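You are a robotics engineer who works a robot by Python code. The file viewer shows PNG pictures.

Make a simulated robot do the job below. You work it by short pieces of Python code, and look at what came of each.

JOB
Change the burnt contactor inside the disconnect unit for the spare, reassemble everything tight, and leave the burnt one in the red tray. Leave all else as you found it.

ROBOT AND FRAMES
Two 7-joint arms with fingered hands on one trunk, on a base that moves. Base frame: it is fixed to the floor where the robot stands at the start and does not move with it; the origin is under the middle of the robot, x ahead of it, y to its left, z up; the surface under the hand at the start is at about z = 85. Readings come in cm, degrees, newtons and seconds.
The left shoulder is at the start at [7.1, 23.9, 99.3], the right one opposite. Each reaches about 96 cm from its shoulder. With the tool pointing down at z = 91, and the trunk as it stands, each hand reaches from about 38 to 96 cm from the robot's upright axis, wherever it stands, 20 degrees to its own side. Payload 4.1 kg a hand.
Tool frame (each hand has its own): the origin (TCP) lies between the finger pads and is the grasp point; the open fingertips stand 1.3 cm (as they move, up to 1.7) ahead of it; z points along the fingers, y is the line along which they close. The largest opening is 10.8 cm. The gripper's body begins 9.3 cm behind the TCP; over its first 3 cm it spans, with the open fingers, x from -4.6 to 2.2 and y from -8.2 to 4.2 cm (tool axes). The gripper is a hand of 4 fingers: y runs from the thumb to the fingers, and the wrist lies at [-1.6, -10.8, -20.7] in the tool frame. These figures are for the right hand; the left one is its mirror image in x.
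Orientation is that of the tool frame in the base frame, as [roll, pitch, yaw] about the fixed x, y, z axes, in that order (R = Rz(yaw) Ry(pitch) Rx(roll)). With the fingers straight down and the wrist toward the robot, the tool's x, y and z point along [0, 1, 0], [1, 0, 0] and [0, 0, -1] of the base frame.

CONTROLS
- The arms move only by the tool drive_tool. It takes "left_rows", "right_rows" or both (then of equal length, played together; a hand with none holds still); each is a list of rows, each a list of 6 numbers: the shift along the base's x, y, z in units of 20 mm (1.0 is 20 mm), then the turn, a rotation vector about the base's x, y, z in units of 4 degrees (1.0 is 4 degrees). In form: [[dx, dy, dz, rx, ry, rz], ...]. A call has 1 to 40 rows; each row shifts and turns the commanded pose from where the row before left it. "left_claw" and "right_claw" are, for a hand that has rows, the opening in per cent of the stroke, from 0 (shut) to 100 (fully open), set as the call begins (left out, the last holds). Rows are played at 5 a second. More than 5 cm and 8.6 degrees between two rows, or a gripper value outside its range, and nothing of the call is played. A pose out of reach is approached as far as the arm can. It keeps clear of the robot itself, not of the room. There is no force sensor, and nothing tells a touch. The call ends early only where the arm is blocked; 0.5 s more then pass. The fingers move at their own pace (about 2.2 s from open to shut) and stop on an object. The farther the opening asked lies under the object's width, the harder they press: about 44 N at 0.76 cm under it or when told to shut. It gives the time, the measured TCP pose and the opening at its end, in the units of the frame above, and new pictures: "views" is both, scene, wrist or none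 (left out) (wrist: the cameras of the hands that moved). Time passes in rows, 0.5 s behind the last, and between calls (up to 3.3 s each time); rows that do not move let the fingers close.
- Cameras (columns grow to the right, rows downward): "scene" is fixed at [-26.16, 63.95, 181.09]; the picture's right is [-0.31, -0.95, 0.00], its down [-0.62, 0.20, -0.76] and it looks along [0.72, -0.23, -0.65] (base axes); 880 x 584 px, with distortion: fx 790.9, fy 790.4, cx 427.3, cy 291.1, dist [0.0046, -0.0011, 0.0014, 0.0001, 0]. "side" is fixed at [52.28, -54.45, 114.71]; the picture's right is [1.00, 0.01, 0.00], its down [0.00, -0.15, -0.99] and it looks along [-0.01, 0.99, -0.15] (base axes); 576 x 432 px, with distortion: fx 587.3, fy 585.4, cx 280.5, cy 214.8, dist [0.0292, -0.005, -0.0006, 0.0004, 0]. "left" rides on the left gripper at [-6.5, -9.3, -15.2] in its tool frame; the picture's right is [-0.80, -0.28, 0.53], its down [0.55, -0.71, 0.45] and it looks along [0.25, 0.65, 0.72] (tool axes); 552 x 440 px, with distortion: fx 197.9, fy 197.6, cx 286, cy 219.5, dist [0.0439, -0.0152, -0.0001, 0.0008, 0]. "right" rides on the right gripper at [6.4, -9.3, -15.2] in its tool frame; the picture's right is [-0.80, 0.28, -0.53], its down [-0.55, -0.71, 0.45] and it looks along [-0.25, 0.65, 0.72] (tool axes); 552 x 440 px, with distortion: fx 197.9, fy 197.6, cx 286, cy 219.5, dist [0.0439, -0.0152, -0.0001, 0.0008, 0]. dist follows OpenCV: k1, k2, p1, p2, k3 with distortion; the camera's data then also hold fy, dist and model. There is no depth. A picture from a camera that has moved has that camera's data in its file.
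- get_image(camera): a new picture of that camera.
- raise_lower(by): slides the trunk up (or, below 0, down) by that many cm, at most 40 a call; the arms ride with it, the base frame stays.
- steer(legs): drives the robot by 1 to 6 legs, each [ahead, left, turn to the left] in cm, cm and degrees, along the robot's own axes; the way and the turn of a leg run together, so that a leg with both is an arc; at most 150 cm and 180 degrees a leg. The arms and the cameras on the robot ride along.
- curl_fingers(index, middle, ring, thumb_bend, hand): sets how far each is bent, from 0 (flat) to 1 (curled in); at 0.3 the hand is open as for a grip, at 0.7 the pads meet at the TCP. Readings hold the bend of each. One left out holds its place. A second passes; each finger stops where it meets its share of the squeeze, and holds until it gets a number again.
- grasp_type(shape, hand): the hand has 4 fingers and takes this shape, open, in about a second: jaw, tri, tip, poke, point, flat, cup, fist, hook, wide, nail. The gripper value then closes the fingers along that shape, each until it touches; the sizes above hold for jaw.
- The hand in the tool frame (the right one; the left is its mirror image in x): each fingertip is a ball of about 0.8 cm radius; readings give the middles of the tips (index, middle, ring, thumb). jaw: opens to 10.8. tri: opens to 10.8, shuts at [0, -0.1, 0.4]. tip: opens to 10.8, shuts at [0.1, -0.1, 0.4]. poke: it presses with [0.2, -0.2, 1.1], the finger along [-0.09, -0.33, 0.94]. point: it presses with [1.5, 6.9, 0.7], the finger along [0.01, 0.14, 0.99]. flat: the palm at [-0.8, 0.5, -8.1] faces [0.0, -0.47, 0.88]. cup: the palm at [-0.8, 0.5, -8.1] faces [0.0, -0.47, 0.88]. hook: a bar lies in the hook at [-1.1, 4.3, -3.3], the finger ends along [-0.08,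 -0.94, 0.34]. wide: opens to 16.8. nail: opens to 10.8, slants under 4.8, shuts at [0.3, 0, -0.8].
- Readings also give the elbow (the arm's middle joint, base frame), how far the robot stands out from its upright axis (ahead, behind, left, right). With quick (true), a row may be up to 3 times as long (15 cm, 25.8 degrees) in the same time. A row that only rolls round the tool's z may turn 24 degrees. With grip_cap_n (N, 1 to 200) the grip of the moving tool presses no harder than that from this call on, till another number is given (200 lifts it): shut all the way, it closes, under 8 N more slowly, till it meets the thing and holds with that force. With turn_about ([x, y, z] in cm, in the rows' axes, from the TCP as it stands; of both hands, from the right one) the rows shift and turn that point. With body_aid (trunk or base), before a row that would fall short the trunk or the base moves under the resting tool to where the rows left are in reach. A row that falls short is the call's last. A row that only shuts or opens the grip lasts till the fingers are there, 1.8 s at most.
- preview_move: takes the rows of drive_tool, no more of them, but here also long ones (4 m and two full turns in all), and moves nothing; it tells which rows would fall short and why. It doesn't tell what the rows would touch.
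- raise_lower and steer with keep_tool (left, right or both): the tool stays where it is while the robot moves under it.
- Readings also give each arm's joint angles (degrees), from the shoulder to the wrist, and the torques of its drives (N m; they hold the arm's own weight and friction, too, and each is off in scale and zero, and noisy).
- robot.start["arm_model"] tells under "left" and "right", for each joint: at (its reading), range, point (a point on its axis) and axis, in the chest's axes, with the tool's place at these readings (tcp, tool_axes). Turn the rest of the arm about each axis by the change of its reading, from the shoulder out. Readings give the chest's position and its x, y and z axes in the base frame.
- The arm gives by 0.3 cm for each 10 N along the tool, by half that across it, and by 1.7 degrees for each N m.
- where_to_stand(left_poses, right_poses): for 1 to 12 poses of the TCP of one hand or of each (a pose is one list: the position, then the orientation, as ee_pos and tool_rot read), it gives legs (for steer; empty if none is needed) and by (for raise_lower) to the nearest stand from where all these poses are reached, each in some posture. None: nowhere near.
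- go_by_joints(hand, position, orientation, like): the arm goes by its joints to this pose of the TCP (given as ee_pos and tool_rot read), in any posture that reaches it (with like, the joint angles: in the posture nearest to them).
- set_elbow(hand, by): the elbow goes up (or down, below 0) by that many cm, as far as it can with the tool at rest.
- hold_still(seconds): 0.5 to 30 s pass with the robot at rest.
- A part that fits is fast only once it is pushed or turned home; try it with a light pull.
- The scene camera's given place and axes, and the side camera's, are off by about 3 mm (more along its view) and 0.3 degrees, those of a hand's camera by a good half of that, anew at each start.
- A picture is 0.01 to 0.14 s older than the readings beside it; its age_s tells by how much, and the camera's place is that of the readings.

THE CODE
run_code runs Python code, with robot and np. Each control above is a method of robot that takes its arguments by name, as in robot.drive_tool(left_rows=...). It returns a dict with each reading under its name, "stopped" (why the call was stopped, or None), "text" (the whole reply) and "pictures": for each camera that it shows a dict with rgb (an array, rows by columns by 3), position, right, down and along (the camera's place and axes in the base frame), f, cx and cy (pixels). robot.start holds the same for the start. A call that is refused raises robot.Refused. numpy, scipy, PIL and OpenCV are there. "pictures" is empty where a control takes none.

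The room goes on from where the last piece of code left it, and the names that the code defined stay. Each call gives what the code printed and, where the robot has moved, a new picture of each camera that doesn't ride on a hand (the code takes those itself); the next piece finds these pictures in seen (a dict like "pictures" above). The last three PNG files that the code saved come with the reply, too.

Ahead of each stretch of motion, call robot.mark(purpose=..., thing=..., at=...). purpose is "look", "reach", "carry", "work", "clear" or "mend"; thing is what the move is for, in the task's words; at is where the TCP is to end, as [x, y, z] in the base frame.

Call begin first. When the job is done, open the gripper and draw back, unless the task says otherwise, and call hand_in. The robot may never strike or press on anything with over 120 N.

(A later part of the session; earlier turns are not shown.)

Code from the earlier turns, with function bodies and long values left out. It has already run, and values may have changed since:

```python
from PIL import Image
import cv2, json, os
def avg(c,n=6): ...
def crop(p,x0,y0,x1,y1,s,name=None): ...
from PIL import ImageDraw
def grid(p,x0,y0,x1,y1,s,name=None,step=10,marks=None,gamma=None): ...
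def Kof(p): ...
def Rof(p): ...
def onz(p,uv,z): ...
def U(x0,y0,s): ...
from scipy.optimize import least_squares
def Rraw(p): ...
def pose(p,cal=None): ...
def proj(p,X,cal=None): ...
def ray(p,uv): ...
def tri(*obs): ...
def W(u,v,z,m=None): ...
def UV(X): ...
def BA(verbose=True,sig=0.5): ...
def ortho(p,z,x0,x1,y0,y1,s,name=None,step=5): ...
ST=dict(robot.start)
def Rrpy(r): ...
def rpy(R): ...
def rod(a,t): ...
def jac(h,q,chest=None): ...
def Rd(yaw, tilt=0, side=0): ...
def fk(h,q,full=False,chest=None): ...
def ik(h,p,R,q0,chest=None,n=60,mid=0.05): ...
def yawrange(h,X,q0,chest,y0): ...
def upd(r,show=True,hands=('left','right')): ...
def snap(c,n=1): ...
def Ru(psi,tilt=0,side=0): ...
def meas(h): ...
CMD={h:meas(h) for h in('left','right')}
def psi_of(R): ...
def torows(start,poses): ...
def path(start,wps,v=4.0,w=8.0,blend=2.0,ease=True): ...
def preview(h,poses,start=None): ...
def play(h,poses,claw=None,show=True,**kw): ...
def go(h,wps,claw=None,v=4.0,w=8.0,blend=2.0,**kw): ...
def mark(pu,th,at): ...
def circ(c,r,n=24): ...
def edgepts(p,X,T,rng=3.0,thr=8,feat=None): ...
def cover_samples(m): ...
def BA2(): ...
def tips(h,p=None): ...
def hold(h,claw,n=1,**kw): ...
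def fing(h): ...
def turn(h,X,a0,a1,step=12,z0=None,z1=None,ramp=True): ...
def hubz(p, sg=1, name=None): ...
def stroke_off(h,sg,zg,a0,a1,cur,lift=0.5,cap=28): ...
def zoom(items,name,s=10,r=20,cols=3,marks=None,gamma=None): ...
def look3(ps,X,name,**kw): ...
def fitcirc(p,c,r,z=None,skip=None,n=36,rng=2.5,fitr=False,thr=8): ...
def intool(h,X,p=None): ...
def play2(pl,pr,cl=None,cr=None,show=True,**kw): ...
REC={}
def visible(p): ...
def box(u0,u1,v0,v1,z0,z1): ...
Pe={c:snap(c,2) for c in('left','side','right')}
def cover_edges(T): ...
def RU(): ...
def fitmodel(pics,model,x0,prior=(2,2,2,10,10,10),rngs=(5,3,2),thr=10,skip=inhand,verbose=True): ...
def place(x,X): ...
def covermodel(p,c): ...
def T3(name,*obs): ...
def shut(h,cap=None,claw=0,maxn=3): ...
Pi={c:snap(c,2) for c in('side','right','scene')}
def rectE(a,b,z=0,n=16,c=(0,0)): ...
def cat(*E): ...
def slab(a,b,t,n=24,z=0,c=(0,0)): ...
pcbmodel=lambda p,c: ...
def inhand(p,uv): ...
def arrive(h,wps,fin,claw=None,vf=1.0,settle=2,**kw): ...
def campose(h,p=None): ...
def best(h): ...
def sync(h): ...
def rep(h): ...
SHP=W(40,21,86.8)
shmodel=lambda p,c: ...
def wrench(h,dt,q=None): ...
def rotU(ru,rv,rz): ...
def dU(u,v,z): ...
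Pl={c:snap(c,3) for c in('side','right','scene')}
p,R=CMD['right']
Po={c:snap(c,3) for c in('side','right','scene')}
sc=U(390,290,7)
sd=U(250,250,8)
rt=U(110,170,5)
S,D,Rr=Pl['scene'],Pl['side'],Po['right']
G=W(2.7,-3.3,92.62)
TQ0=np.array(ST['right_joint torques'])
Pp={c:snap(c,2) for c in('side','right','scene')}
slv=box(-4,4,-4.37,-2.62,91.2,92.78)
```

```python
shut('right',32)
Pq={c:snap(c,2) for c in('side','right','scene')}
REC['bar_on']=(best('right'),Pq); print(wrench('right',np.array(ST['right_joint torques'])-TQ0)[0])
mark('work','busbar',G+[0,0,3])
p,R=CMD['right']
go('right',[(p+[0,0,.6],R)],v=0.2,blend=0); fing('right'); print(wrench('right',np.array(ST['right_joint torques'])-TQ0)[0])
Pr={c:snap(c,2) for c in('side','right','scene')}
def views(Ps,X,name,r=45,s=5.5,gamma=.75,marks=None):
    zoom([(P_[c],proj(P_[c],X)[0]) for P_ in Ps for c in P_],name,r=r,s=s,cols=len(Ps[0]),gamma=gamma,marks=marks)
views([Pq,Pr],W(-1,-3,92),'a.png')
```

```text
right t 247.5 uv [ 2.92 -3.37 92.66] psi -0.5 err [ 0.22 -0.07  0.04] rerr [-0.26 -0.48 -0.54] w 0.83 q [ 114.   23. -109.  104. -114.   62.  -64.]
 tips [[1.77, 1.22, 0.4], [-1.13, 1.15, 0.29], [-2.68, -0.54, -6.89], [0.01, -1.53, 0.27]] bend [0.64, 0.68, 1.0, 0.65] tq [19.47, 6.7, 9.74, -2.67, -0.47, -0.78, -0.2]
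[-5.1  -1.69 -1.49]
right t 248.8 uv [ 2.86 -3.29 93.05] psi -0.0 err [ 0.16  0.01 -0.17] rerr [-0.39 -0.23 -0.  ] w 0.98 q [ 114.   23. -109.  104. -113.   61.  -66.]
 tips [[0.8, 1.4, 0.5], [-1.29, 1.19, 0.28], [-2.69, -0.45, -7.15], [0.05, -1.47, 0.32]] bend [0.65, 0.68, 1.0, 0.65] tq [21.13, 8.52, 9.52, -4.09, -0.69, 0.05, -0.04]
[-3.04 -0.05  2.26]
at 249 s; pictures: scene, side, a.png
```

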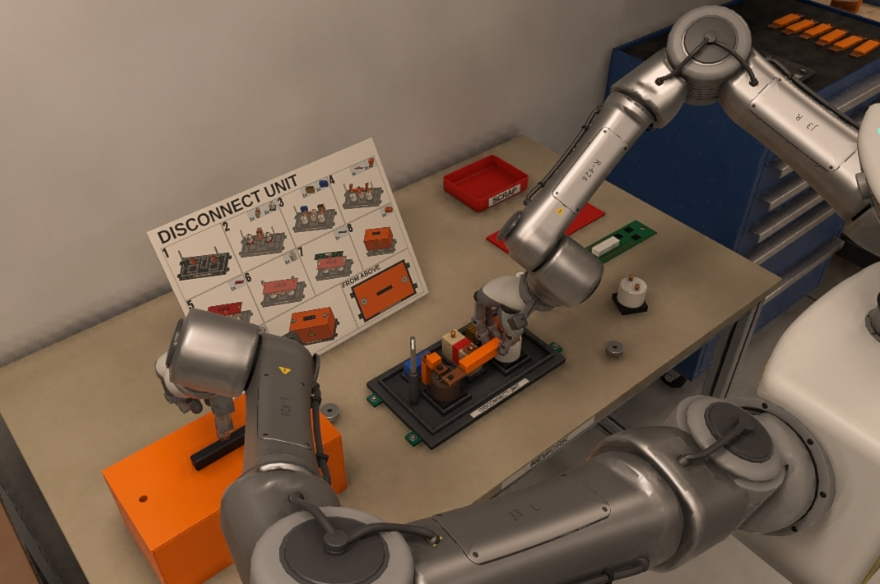

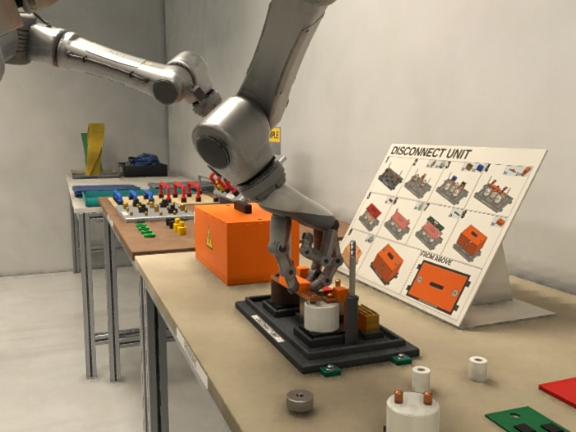

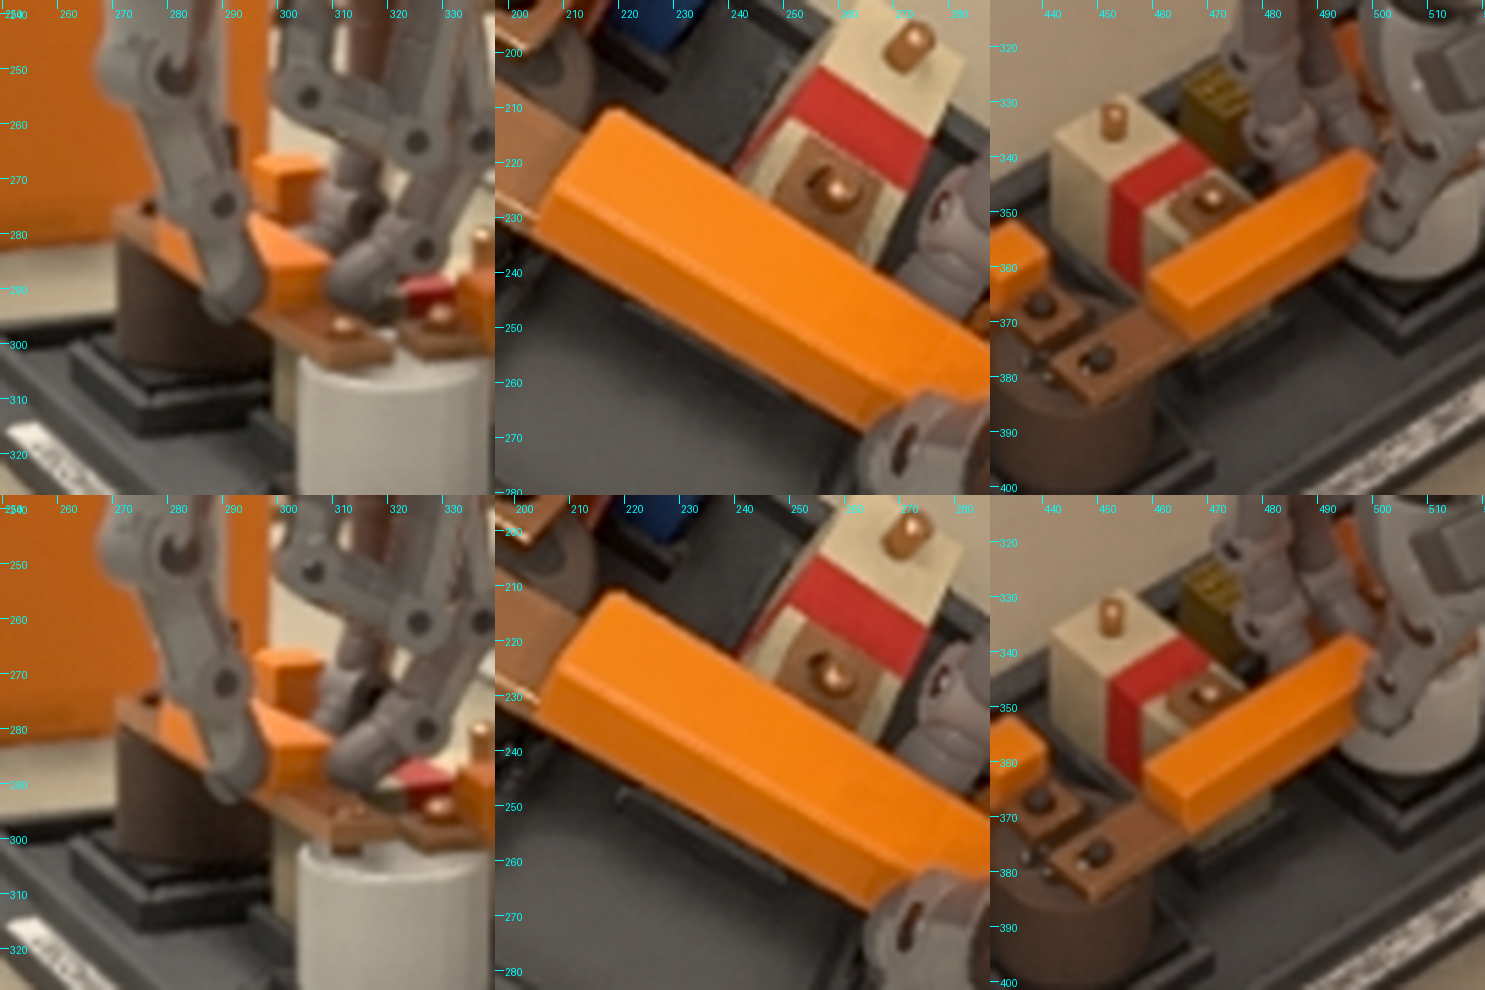

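```python
mark('carry','busbar',W(50.7,-2,86.5))
p,R=CMD['right']
go('right',[(p+dU(0.05,0,2.2),R)],v=0.5,blend=1); fing('right'); print(wrench('right',np.array(ST['right_joint torques'])-TQ0)[0])
Ps={c:snap(c,2) for c in('side','right','scene')}
def boxE(u0,u1,v0,v1,z0,z1,cam,step=0.6,top=True):
    # visible edges of a box, as samples
    C=np.array([(u0,v0),(u1,v0),(u1,v1),(u0,v1)],float); vis=[cam[1]<v0,cam[0]>u1,cam[1]>v1,cam[0]<u0]; X=[];T=[]
    def seg(A,B):
        k=max(2,int(np.linalg.norm(B-A)/step)); s=((np.arange(k)+.5)/k*.8+.1)[:,None]; X.append(A+s*(B-A)); T.append(np.tile((B-A)/np.linalg.norm(B-A),(k,1)))
    for i in range(4):
        j=(i+1)%4
        if top or not vis[i]: seg(np.r_[C[i],z1],np.r_[C[j],z1])
        if vis[i]: seg(np.r_[C[i],z0],np.r_[C[j],z0])
        if vis[i]!=vis[i-1] and z1-z0>.8: seg(np.r_[C[i],z0],np.r_[C[i],z1])
    return np.vstack(X),np.vstack(T)
def keep(E,f): m=np.array([f(x) for x in E[0]]); return E[0][m],E[1][m]
def barmodel(p,c):
    # origin: middle of the bar's underside
    return cat(boxE(-4,4,-.87,.87,0,1.58,c),keep(boxE(-7.55,7.55,-.84,.84,0,.42,c,top=False),lambda x:abs(x[0])>4.3),keep(boxE(-.83,.83,1.0,3.58,0,.42,c,.4,top=False),lambda x:x[1]>2.2))
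xb0=fitmodel([Po['right'],Pl['scene'],Pl['side']],barmodel,[0,-3.5,91.2,0,0,0],rngs=(2,1.5))
xb1=fitmodel(list(Ps.values()),barmodel,xb0+[0,0,2.6,0,-2,0],rngs=(5,3,2,1.5))
views([Ps],W(-1,-3,94),'a.png',r=60,s=4.2,marks=place(xb1,barmodel(None,np.array([-4,-9,15]))[0]))
grid(Ps['right'],150,160,330,300,6,'b.png',10,gamma=.7)
```

```text
right t 250.5 uv [ 2.79 -3.36 95.56] psi -0.0 err [ 0.04 -0.06  0.14] rerr [-0.25 -0.22 -0.  ] w 0.99 q [ 116.   25. -108.  104. -110.   62.  -68.]
 tips [[0.8, 1.4, 0.5], [-1.29, 1.19, 0.28], [-2.69, -0.45, -7.15], [0.05, -1.47, 0.32]] bend [0.64, 0.68, 1.0, 0.65] tq [20.26, 8.57, 8.23, -4.45, -0.43, 0.57, -0.21]
[-0.9   0.37  1.2 ]
fit [ 0.06 -3.38 90.99  0.82 -1.63 -1.66]  right n54 med0.38 scene n72 med0.35 side n62 med0.30
fit [-0.2  -3.24 93.72 -1.68 -2.63  0.03]  side n43 med0.38 right n38 med0.28 scene n62 med0.46
at 251 s; pictures: scene, side, a.png, b.png
```

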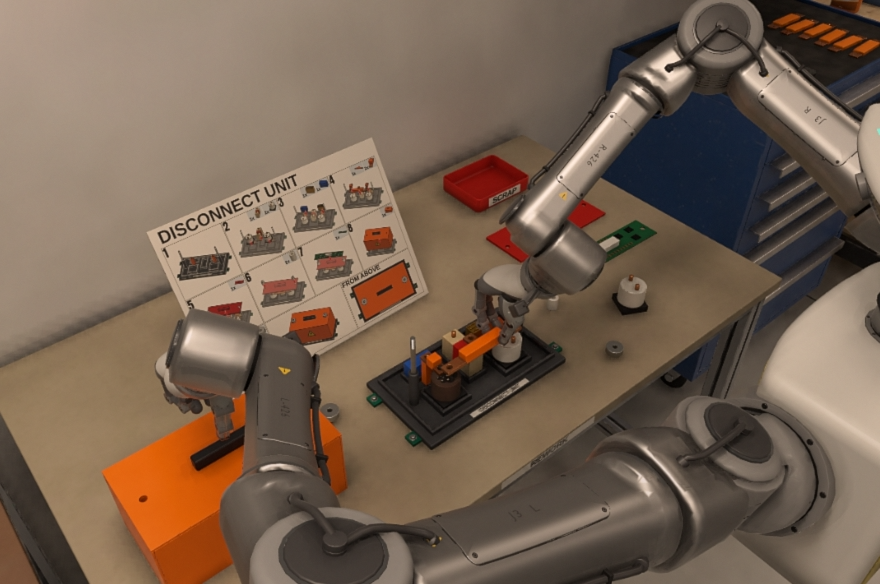

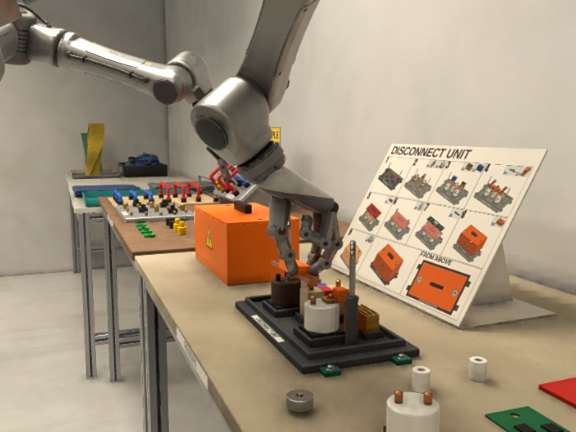

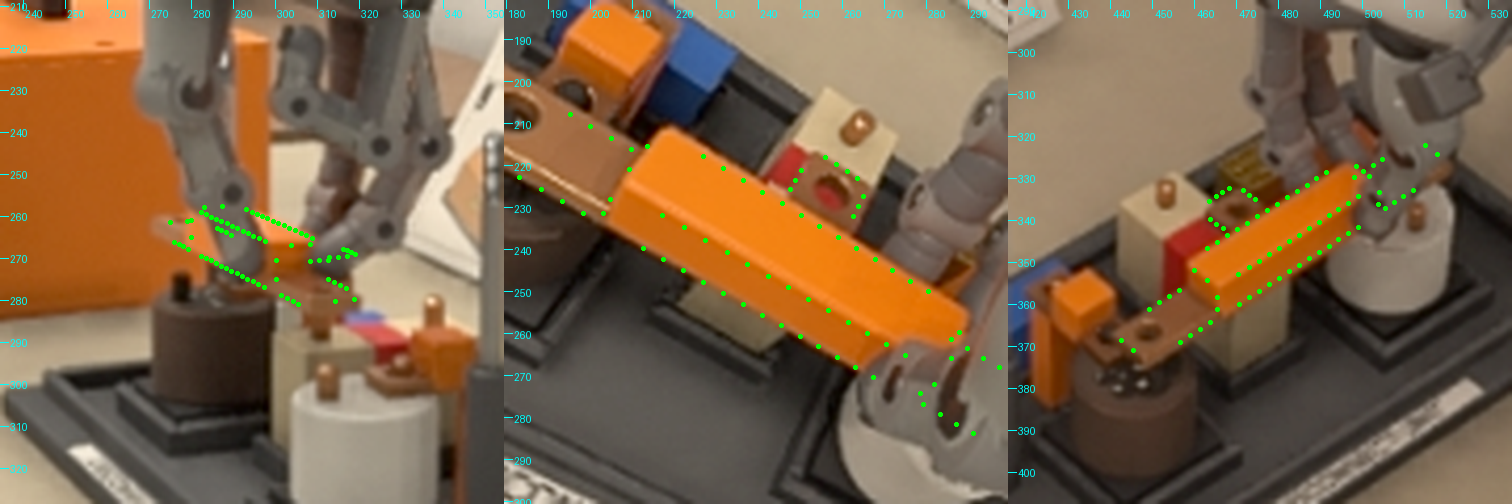

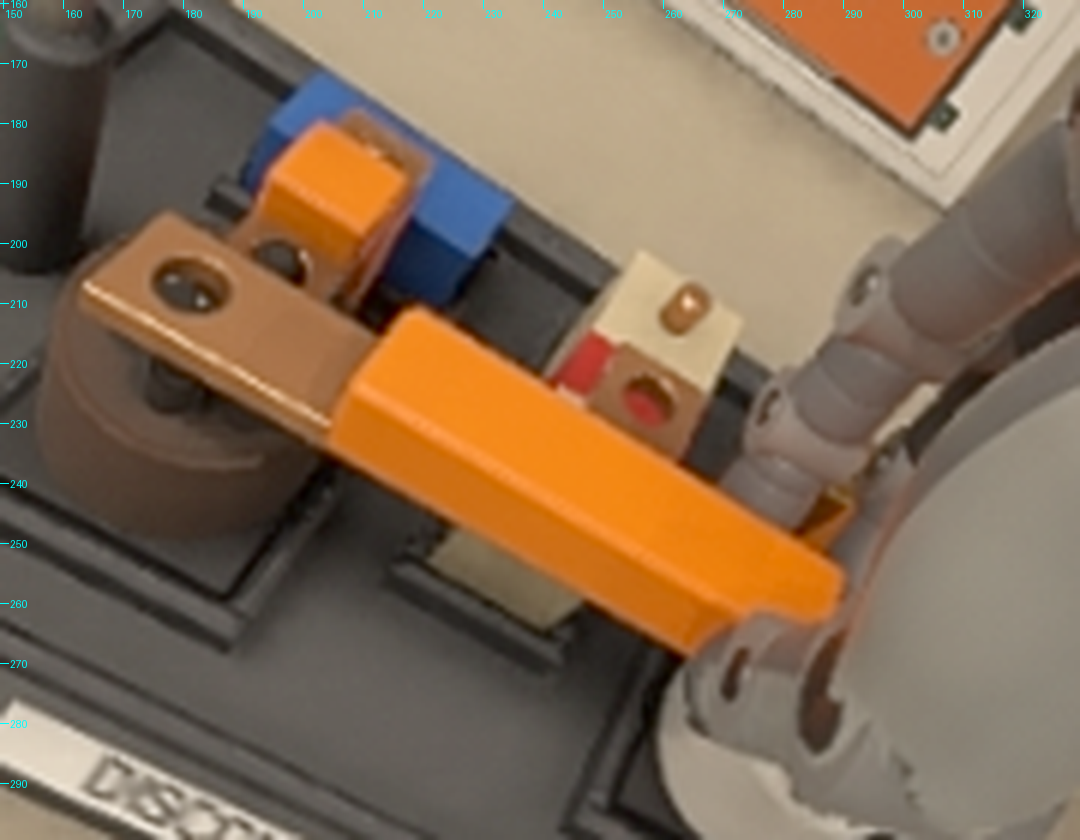

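```python
def fitpts(obs,x0,prior=(2,2,2,15,15,15),verbose=True):
    xp=np.array(x0,float)
    def res(x): return np.concatenate([(proj(p,place(x,[X]))[0]-np.array(uv))/.5 for p,X,uv in obs]+[(x-xp)/np.array(prior)])
    o=least_squares(res,xp,loss='soft_l1',f_scale=1.5)
    if verbose: print('fit',o.x,'res',(o.fun[:-6]*.5).round(1).tolist())
    return o.x
rt=U(150,160,6); p_=Ps['right']
BARP=dict(sNL=(-4,-.87,1.58),sFL=(-4,.87,1.58),sFR=(4,.87,1.58),sNR=(4,-.87,1.58),bNL=(-7.55,-.84,.42),bFL=(-7.55,.84,.42),hL=(-6.62,0,.42),hT=(0,2.65,.42),hR=(6.62,0,.42),bNR=(7.55,-.84,.42),bFR=(7.55,.84,.42))
ob=[(p_,BARP[k],rt(*v)) for k,v in dict(sNL=(350,384),sFL=(413,305),sFR=(848,571),bNL=(82,283),bFL=(167,210),hL=(191,285),hT=(648,399)).items()]
xb1=fitpts(ob,[0,-3.5,94,0,0,0])
REC['bar_up']=(best('right'),Ps,xb1)
sync('right'); p,R=CMD['right']
BP=W(50.7,-2.5,86.5)
arrive('right',[(W(2.8,-5,99),R,2),(W(22,-6,100),R),(W(48,-2.5,98),R),(BP+[0,0,5],R,3),(BP+[0,0,1.2],R,2)],None,blend=2)
Pt={c:snap(c,3) for c in('side','right','scene')}
grid(Pt['right'],150,160,330,300,6,'b.png',10,gamma=.7)
grid(Pt['scene'],390,290,560,430,7,'a.png',10,gamma=.7)
grid(Pt['side'],250,250,400,360,8,'c.png',10,gamma=.7)
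```

```text
fit [-0.19 -3.32 94.08 -3.69 -0.83  0.63] res [0.1, 0.1, -0.2, -0.4, 0.0, 0.1, 0.7, 0.2, -0.4, 0.1, -0.1, -0.3, 0.0, 0.1]
right t 255.4 uv [50.76 -2.64 87.51] psi 0.1 err [ 0.06 -0.14 -0.19] rerr [ 0.24 -0.1   0.06] w 0.91 q [  92.   89. -119.  110. -127.   28. -114.]
at 255 s; pictures: scene, side, b.png, a.png, c.png
```

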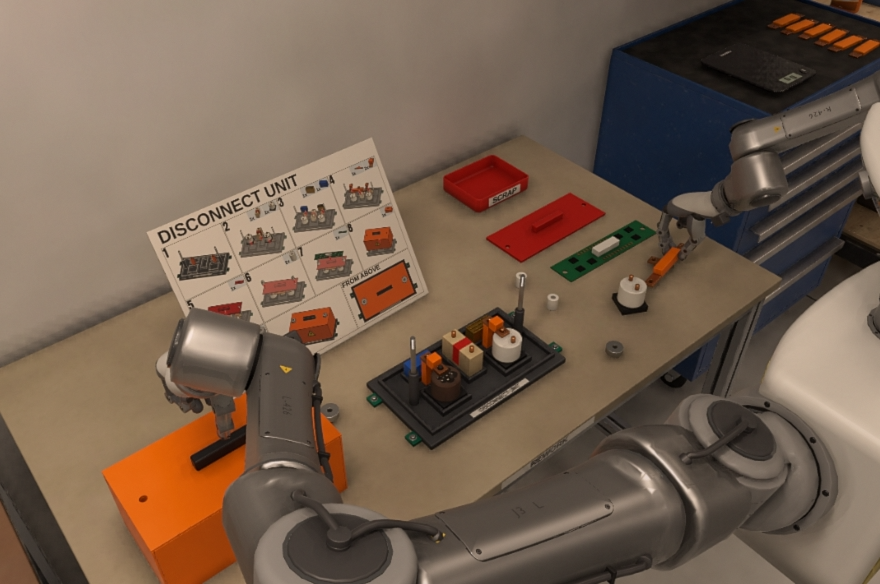

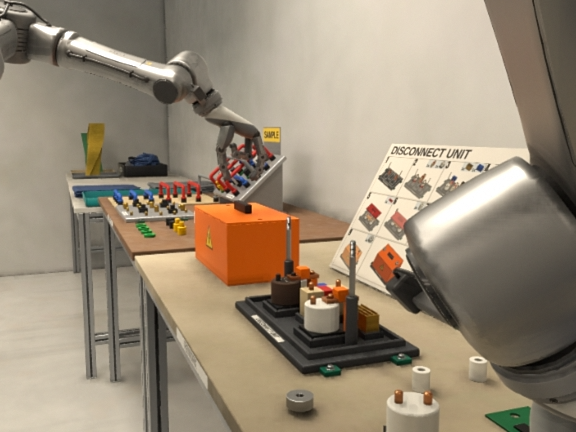

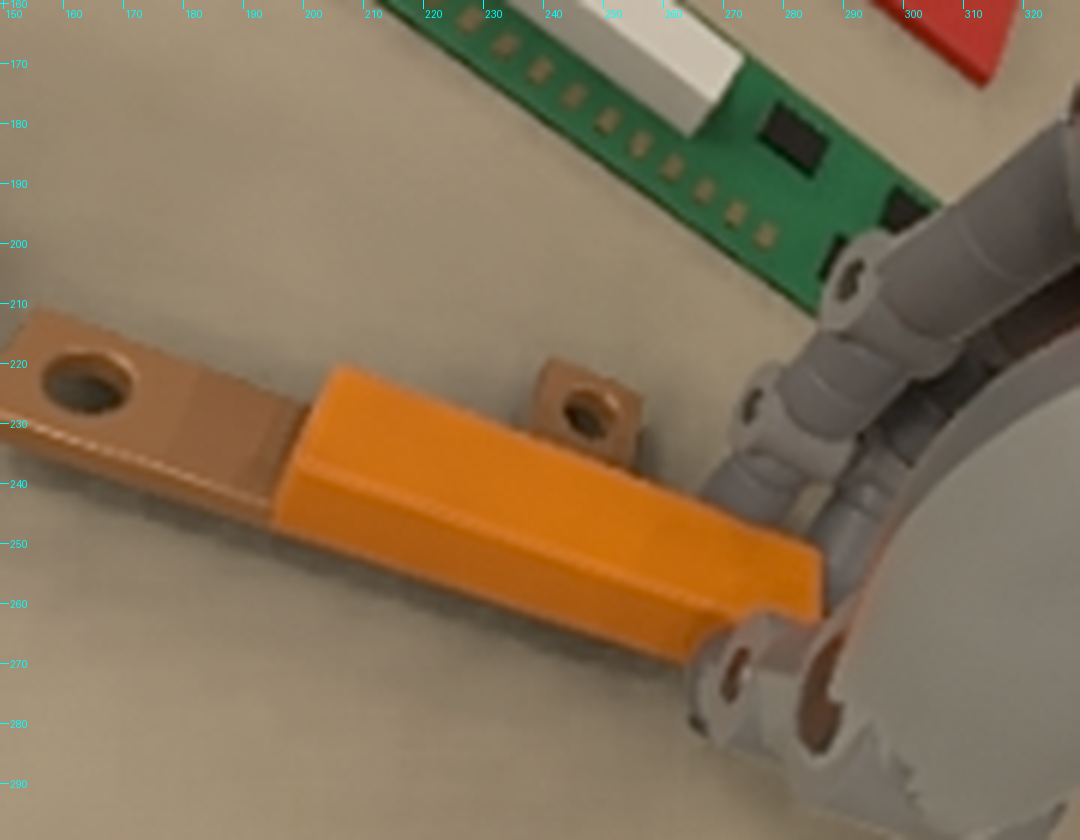

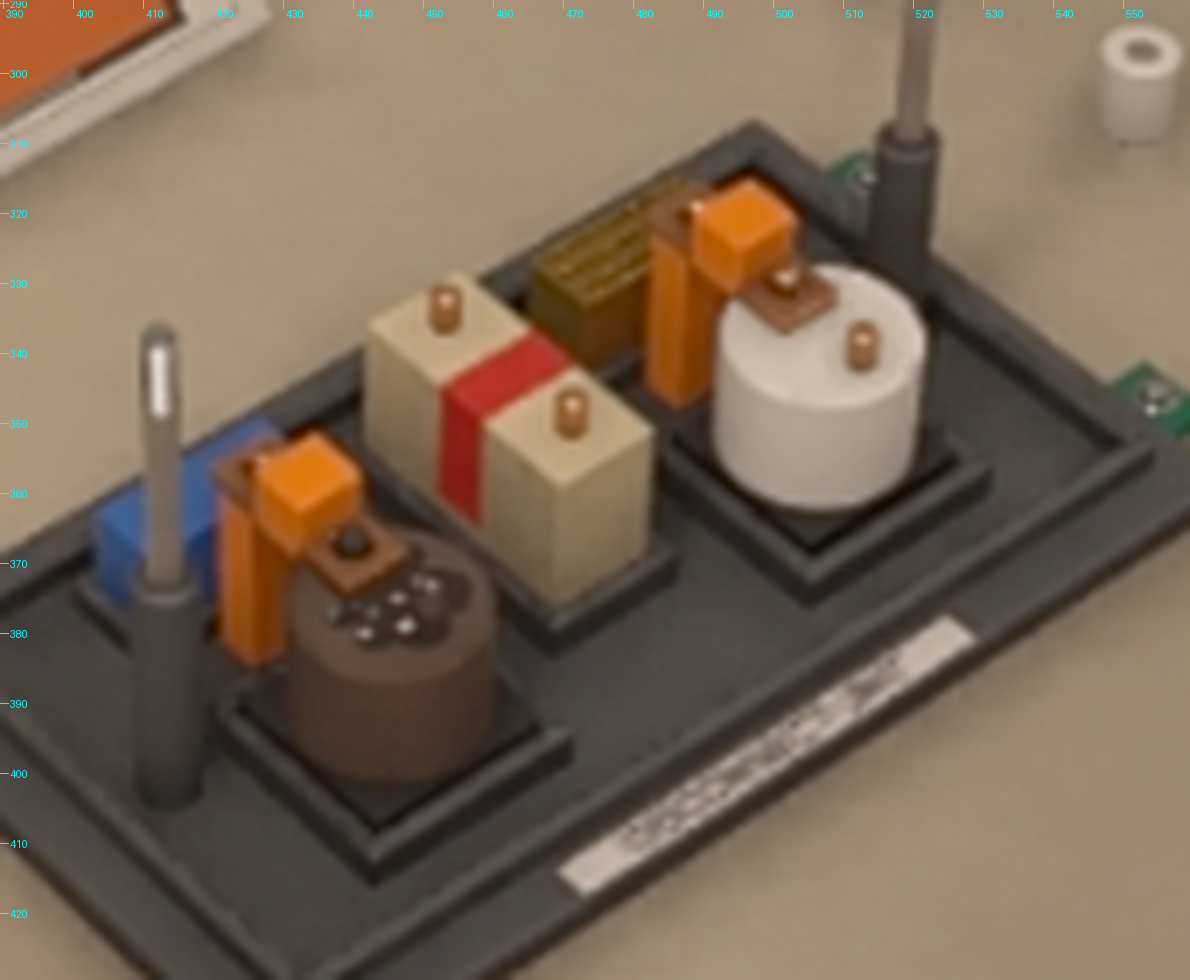

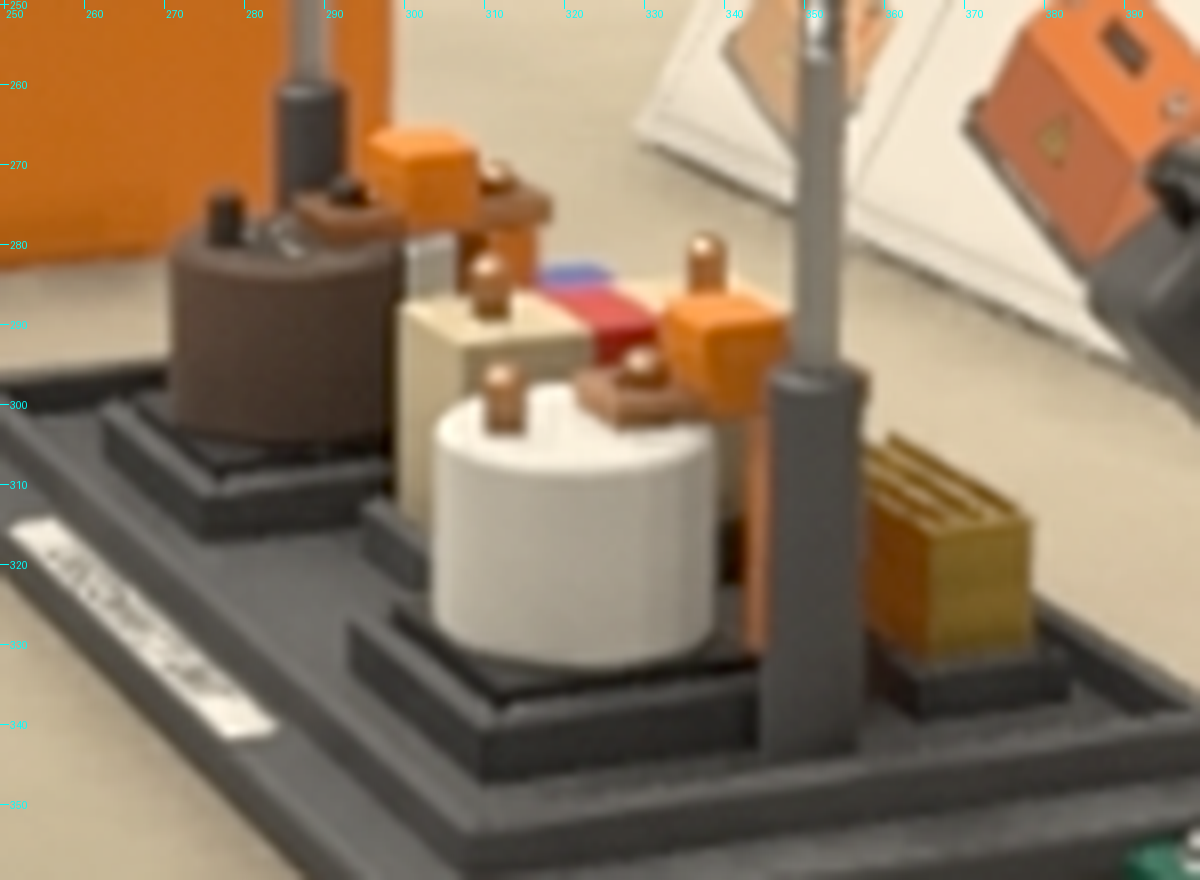

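```python
fing('right')
rt=U(150,160,6); p_=Pt['right']
ob=[(p_,BARP[k],rt(*v)) for k,v in dict(sNL=(292,455),sFL=(337,363),sFR=(822,547),bFL=(38,305),hL=(87,381),hT=(589,412)).items()]
xb=fitpts(ob,[48,-2.8,86,0,0,10])
look3([Pt['scene']],W(48,-2.5,86.5),'a.png',r=35,s=10,marks=place(xb,list(BARP.values())))
```

```text
tips [[1.11, 1.3, 0.56], [-0.83, 1.39, 0.4], [-2.69, -0.45, -7.15], [0.05, -1.47, 0.32]] bend [0.66, 0.66, 1.0, 0.65] tq [14.11, 3.15, 9.11, -2.19, -0.14, -0.08, -0.1]
fit [47.5  -3.29 85.89 -8.16 -1.59 12.18] res [0.1, 0.4, -0.2, -0.7, 0.1, 0.0, 0.2, 0.2, -0.0, -0.2, -0.2, 0.1]
at 255 s; pictures: a.png
```

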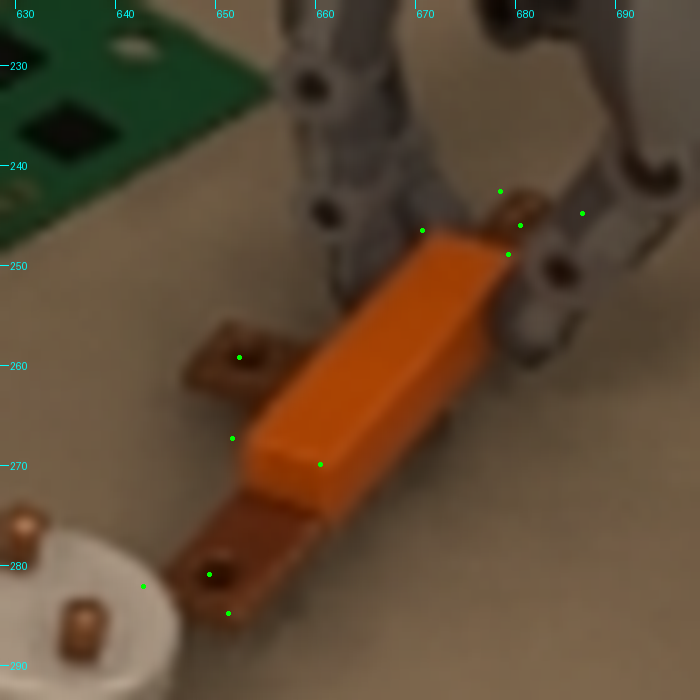

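```python
p,R=CMD['right']
go('right',[(p+[0,0,-.9],rotU(3,0,0)@R)],v=0.3,blend=0); fing('right')
mark('clear','busbar',BP+[0,0,6])
hold('right',30,n=3)
Pu={c:snap(c,2) for c in('right','scene')}
grid(Pu['right'],130,160,330,310,5,'b.png',10,gamma=.7)
LK=W(-6.62,0.68,92.55)
def Rlink(psi,lean,tilt=0): return rotU(-lean,tilt,0)@Ru(psi)
p,R=CMD['right']
for psi,lean in[(90,25),(90,-30),(-90,25),(-90,-30)]:
    Rl=Rlink(psi,lean); print(psi,lean,UV(LK+Rl@[-1.6,-10.8,-20.7]))
    preview('right',[(p+[0,0,14],R),(W(20,0,106),Ru(psi/3)),(LK+[0,0,10],Rl),(LK,Rl)])
```

```text
right t 256.7 uv [50.88 -2.43 86.73] psi 0.2 err [ 0.18  0.07 -0.07] rerr [ 0.31 -0.    0.23] w 0.96 q [  87.   90. -115.  112. -136.   28. -107.]
 tips [[0.8, 1.33, 0.51], [-0.69, 1.24, 0.45], [-2.69, -0.45, -7.15], [0.05, -1.47, 0.32]] bend [0.66, 0.66, 1.0, 0.65] tq [13.11, 4.9, 8.51, -2.1, -0.39, 0.27, -0.2]
right t 258.5 uv [50.85 -2.42 86.72] psi 0.2 err [ 0.15  0.08 -0.08] rerr [0.27 0.03 0.23] w 3.35 q [  87.   89. -115.  112. -136.   28. -107.]
90 25 [  4.18  10.88 110.63]
right hand would fall short: row 3, 4 (row 3: joint 7 at its end (1 is at the shoulder); short by 15.5 cm and 37.0 degrees; another posture of the arm reaches the last pose; with body_aid the robot looks for a place from which the rows are in reach)
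right fingertips at the last pose, as now bent (base frame): [[53.5, 38.4, 92.5], [55.0, 39.0, 91.7], [60.2, 37.6, 96.7], [56.2, 34.2, 92.1]]
90 -30 [  4.18  -8.28 111.28]
right hand would fall short: row 3 (row 3: joint 7 at its end (1 is at the shoulder); short by 0.4 cm and 1.0 degrees; another posture of the arm reaches the last pose; with body_aid the robot looks for a place from which the rows are in reach)
right fingertips at the last pose, as now bent (base frame): [[53.8, 38.5, 91.6], [55.3, 39.1, 92.5], [55.0, 35.5, 99.0], [56.5, 34.3, 92.3]]
-90 25 [-17.42   7.98 111.99]
right hand would fall short: row 3, 4 (row 3: the arm would meet the robot's body; short by 3.8 cm and 9.0 degrees; no clear posture reaches the last pose from here; it does with the base 7.1 cm ahead and 7.1 to the left; it does with the tool turned by [26.0, -13.0, -9.0] degrees about the base axes; with body_aid the robot looks for a place from which the rows are in reach)
right fingertips at the last pose, as now bent (base frame): [[56.7, 34.5, 91.7], [55.2, 33.9, 92.5], [55.0, 37.3, 99.0], [54.1, 38.7, 92.2]]
-90 -30 [-17.42 -11.06 109.68]
every row is in reach
right fingertips at the last pose, as now bent (base frame): [[57.0, 34.6, 92.6], [55.6, 34.1, 91.6], [50.0, 35.3, 96.3], [54.3, 38.8, 92.1]]
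at 259 s; pictures: scene, side, b.png
```

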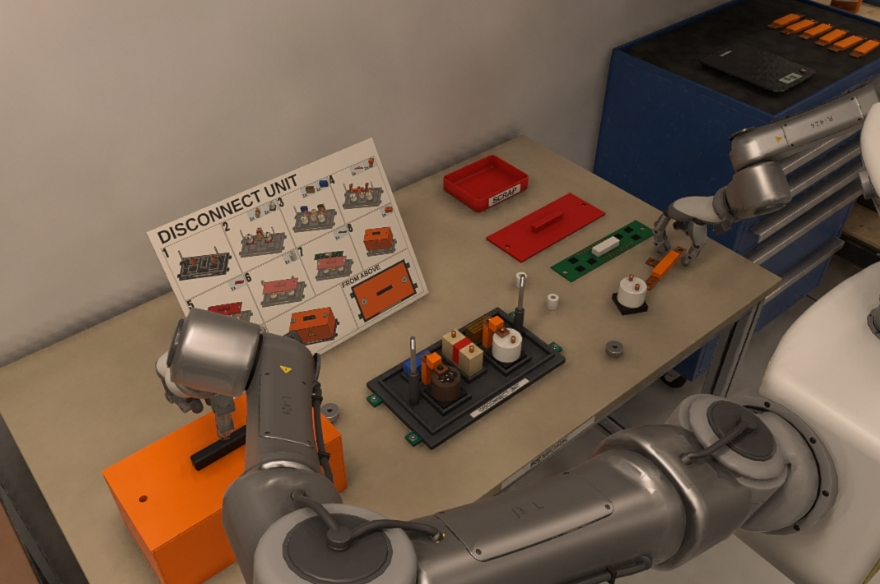

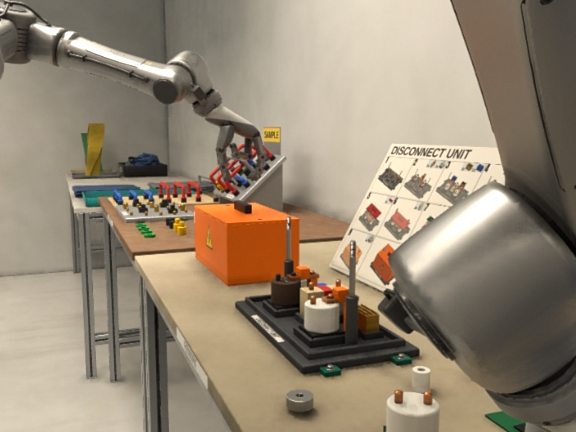

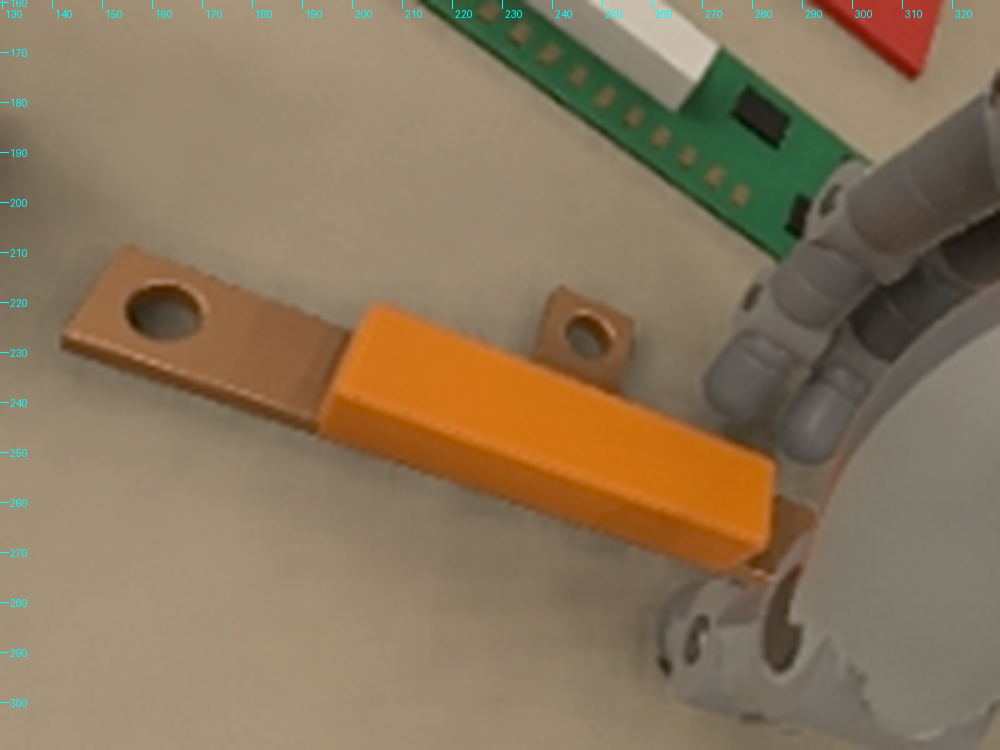

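```python
def ontoolx(p,h,uv,x):
    o,d=ray(p,uv); T=p['T'+h]; o=(o-T[0])@T[1]; d=d@T[1]; return o+d*(x-o[0])/d[0]
rt=U(0,0,3.5); p_=Pe['right']
print(p_['Fleft'])
for n,uv,x in[('thDIP',(586,222),-.9),('thPIP',(550,103),-1.0),('iDIP',(711,277),-1.8),('iPIP',(751,215),-1.9),('iMCP',(795,50),-1.9)]: print(n,ontoolx(p_,'left',rt(*uv),x))
# silhouettes of the right hand in the side camera, drawn in the tool's y-z plane
def toolview(p,h,x,name,s=50):
    ys=np.arange(-10,8,1/s); zs=np.arange(-15,2.5,1/s); Y,Z=np.meshgrid(ys,zs); T=p['T'+h]
    uv=proj(p,T[0]+np.c_[np.full(Y.size,x),Y.ravel(),Z.ravel()]@T[1].T).astype(np.float32)
    im=Image.fromarray(cv2.remap(p['rgb'],uv[:,0].reshape(Y.shape),uv[:,1].reshape(Y.shape),cv2.INTER_CUBIC)); d=ImageDraw.Draw(im)
    for y in range(-10,8):
        d.text(((y+10)*s,0),str(y),fill=(0,255,255))
        for z in range(-15,3): d.ellipse([(y+10)*s-1.5,(z+15)*s-1.5,(y+10)*s+1.5,(z+15)*s+1.5],fill=(0,255,255)); d.text((0,(z+15)*s),str(z),fill=(0,255,255))
    im.save(name)
toolview(Pi['side'],'right',0,'a.png'); print(Pi['side']['Fright'])
toolview(Pe['right'],'left',-.5,'b.png')
sync('left'); p,R=CMD['left']
for psi,lean in[(-90,30),(-90,22)]:
    Rl=Rlink(psi,lean); print(psi,lean,UV(LK+Rl@[1.6,-10.8,-20.7]))
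    preview('left',[(W(-25,3,108),Ru(-45)),(LK+[0,0,12],Rl),(LK,Rl)])
    q=ST['left_joint angles']
    for p_,R_ in path(CMD['left'],[(W(-25,3,108),Ru(-45)),(LK+[0,0,12],Rl),(LK,Rl)]): q,e=ik('left',p_,R_,q)
    print(q.round(0),e,UV(fk('left',q,True)[2][3]))
```

```text
[[-0.95  1.38  0.5 ]
 [ 0.93  1.35  0.39]
 [ 2.67 -0.45 -7.12]
 [-0.07 -1.17  0.19]]
thDIP [-0.9  -2.26 -1.99]
thPIP [-1.   -3.68 -5.22]
iDIP [-1.8   2.03 -1.23]
iPIP [-1.9   2.96 -3.75]
iMCP [-1.9   2.96 -8.79]
[[ 0.88  2.47  0.52]
 [-0.85  2.54  0.44]
 [-2.73 -0.81 -5.97]
 [-0.2  -2.54  0.31]]
-90 30 [-17.42  12.42 109.68]
every row is in reach
left fingertips at the last pose, as now bent (base frame): [[54.9, 33.6, 92.6], [56.4, 34.2, 91.5], [59.6, 39.2, 96.3], [53.8, 39.3, 92.1]]
[ 75.  52. -75.  82. 136. -76. -44.] 0.0002683357439559941 [-34.85 -15.5  119.02]
-90 22 [-17.42   9.92 111.14]
every row is in reach
left fingertips at the last pose, as now bent (base frame): [[54.9, 33.6, 92.4], [56.5, 34.2, 91.6], [59.1, 39.0, 97.0], [53.9, 39.3, 92.1]]
[ 77.  56. -78.  90. 133. -67. -45.] 0.00023314007624511342 [-36.62 -16.62 121.06]
at 259 s; pictures: scene, side, a.png, b.png
```

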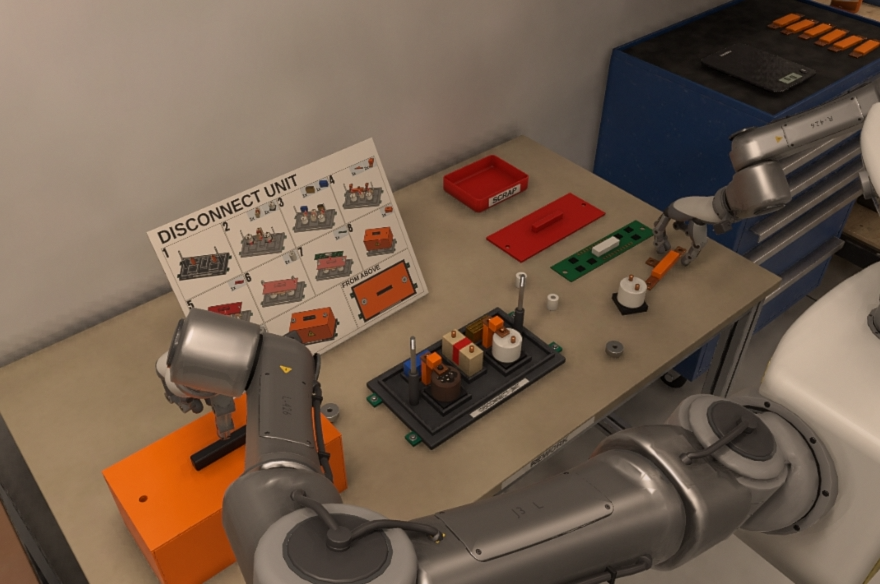

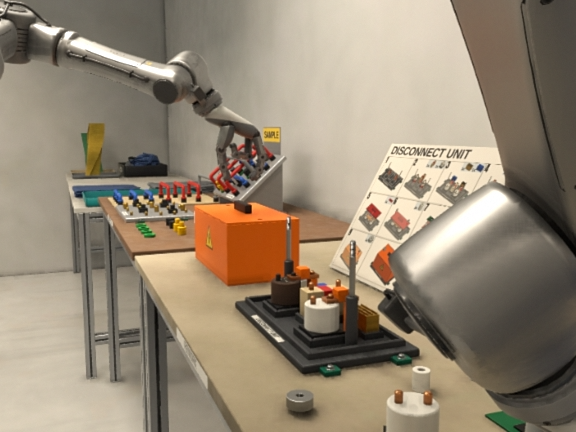

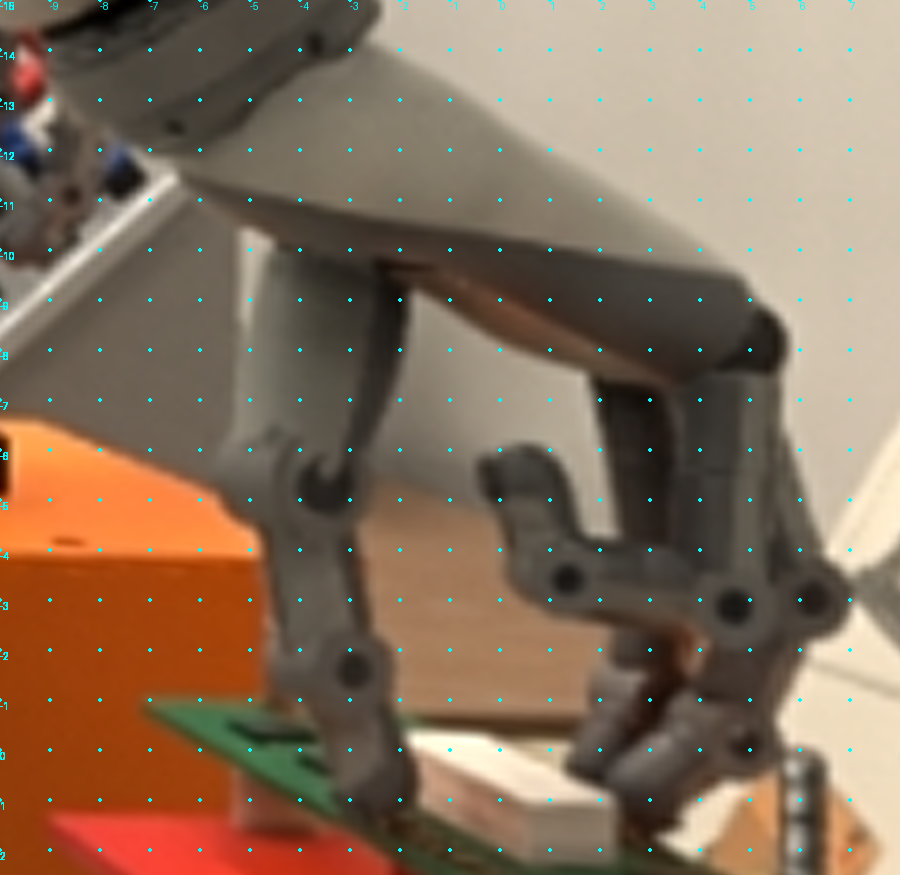

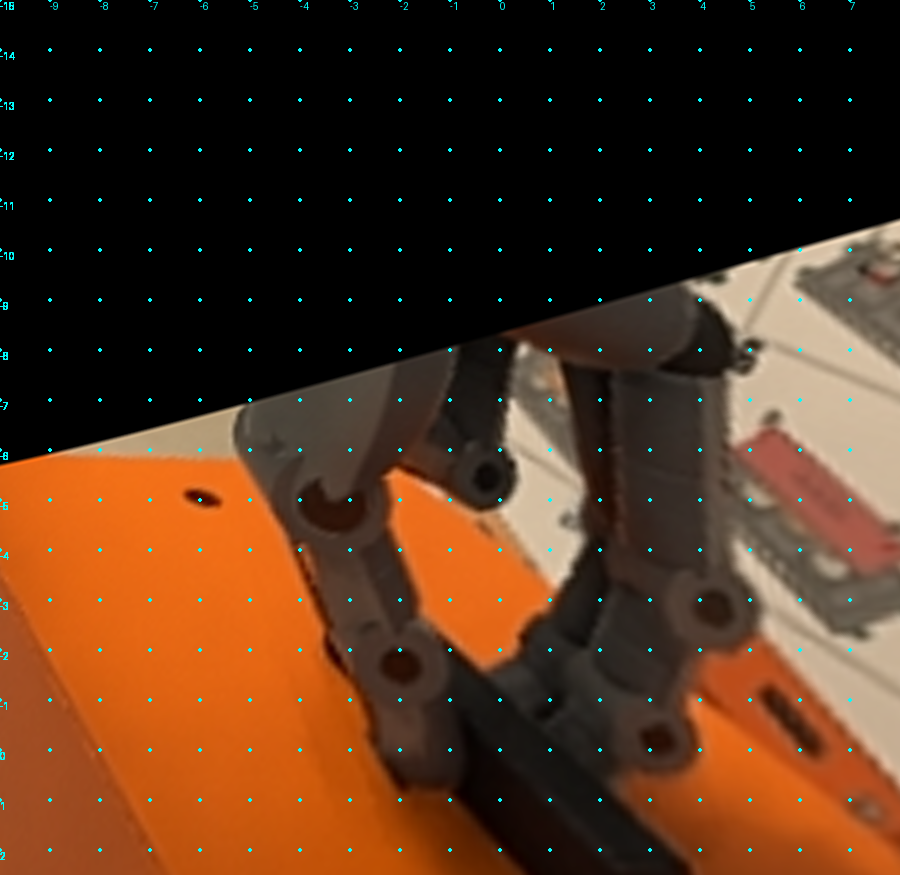

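```python
REC['bar_tab']=(best('right'),Pu)
Rl=Rlink(-90,25)
PIN=W(-6.62,0.68,92.1)
LK=PIN-Rl@np.array([-0.05,-0.1,0.35])
mark('reach','left link',LK)
upd(robot.grasp_type(shape='tip',hand='left'),False); fing('left')
sync('left'); sync('right'); p,R=CMD['right']
pl=path(CMD['left'],[(W(-28,2,108),Rlink(-40,8)),(LK+[0,0,14],Rl),(LK+[0,0,3.5],Rl,2.2)],blend=1.5); pl+=[pl[-1]]*2
pr=path(CMD['right'],[(p+[0,0,4],R,2),(W(44,-4,101),Ru(0)),(W(22,-6,104),Ru(0))],v=3)
preview('left',pl);
play2(pl,pr,cl=28); fing('left')
Pv={c:snap(c,2) for c in('left','side','right')}
cube=box(-7.47,-5.77,-.15,1.52,91.2,92.8)
look3([Pv['left'],Pv['side'],Pv['right']],W(-7,.7,94),'a.png',r=42,s=6,marks=np.vstack([cube,tips('left')]),gamma=.75)
```

```text
tips [[-0.27, 5.72, 0.5], [0.99, -0.41, -4.97], [2.68, -0.72, -5.98], [0.73, -6.11, 0.19]] bend [0.32, 0.92, 0.95, 0.31] tq [16.62, -0.69, 8.09, -1.75, -1.54, 0.3, 0.19]
every row is in reach
left fingertips at the last pose, as now bent (base frame): [[56.8, 31.1, 95.4], [57.7, 38.0, 99.8], [59.5, 39.0, 100.1], [53.4, 42.5, 95.3]]
left t 264.2 uv [-6.55  0.68 95.88] psi -89.8 err [-0.03 -0.2  -0.02] rerr [0.01 0.14 0.19] w 2.89 q [ 86.  56. -87.  88. 142. -67. -47.]
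right t 264.2 uv [ 21.92  -6.08 104.1 ] psi 0.1 err [-0.08 -0.08  0.1 ] rerr [ 0.1  -0.17  0.06] w 3.35 q [ 116.   62. -104.  127. -111.   64.  -84.]
 tips [[-0.01, 2.31, 0.55], [1.03, -0.39, -5.09], [2.68, -0.72, -5.98], [0.19, -2.31, 0.25]] bend [0.58, 0.93, 0.95, 0.59] tq [32.14, 5.8, 7.97, -1.01, 0.08, -0.04, 0.19]
at 264 s; pictures: scene, side, a.png
```

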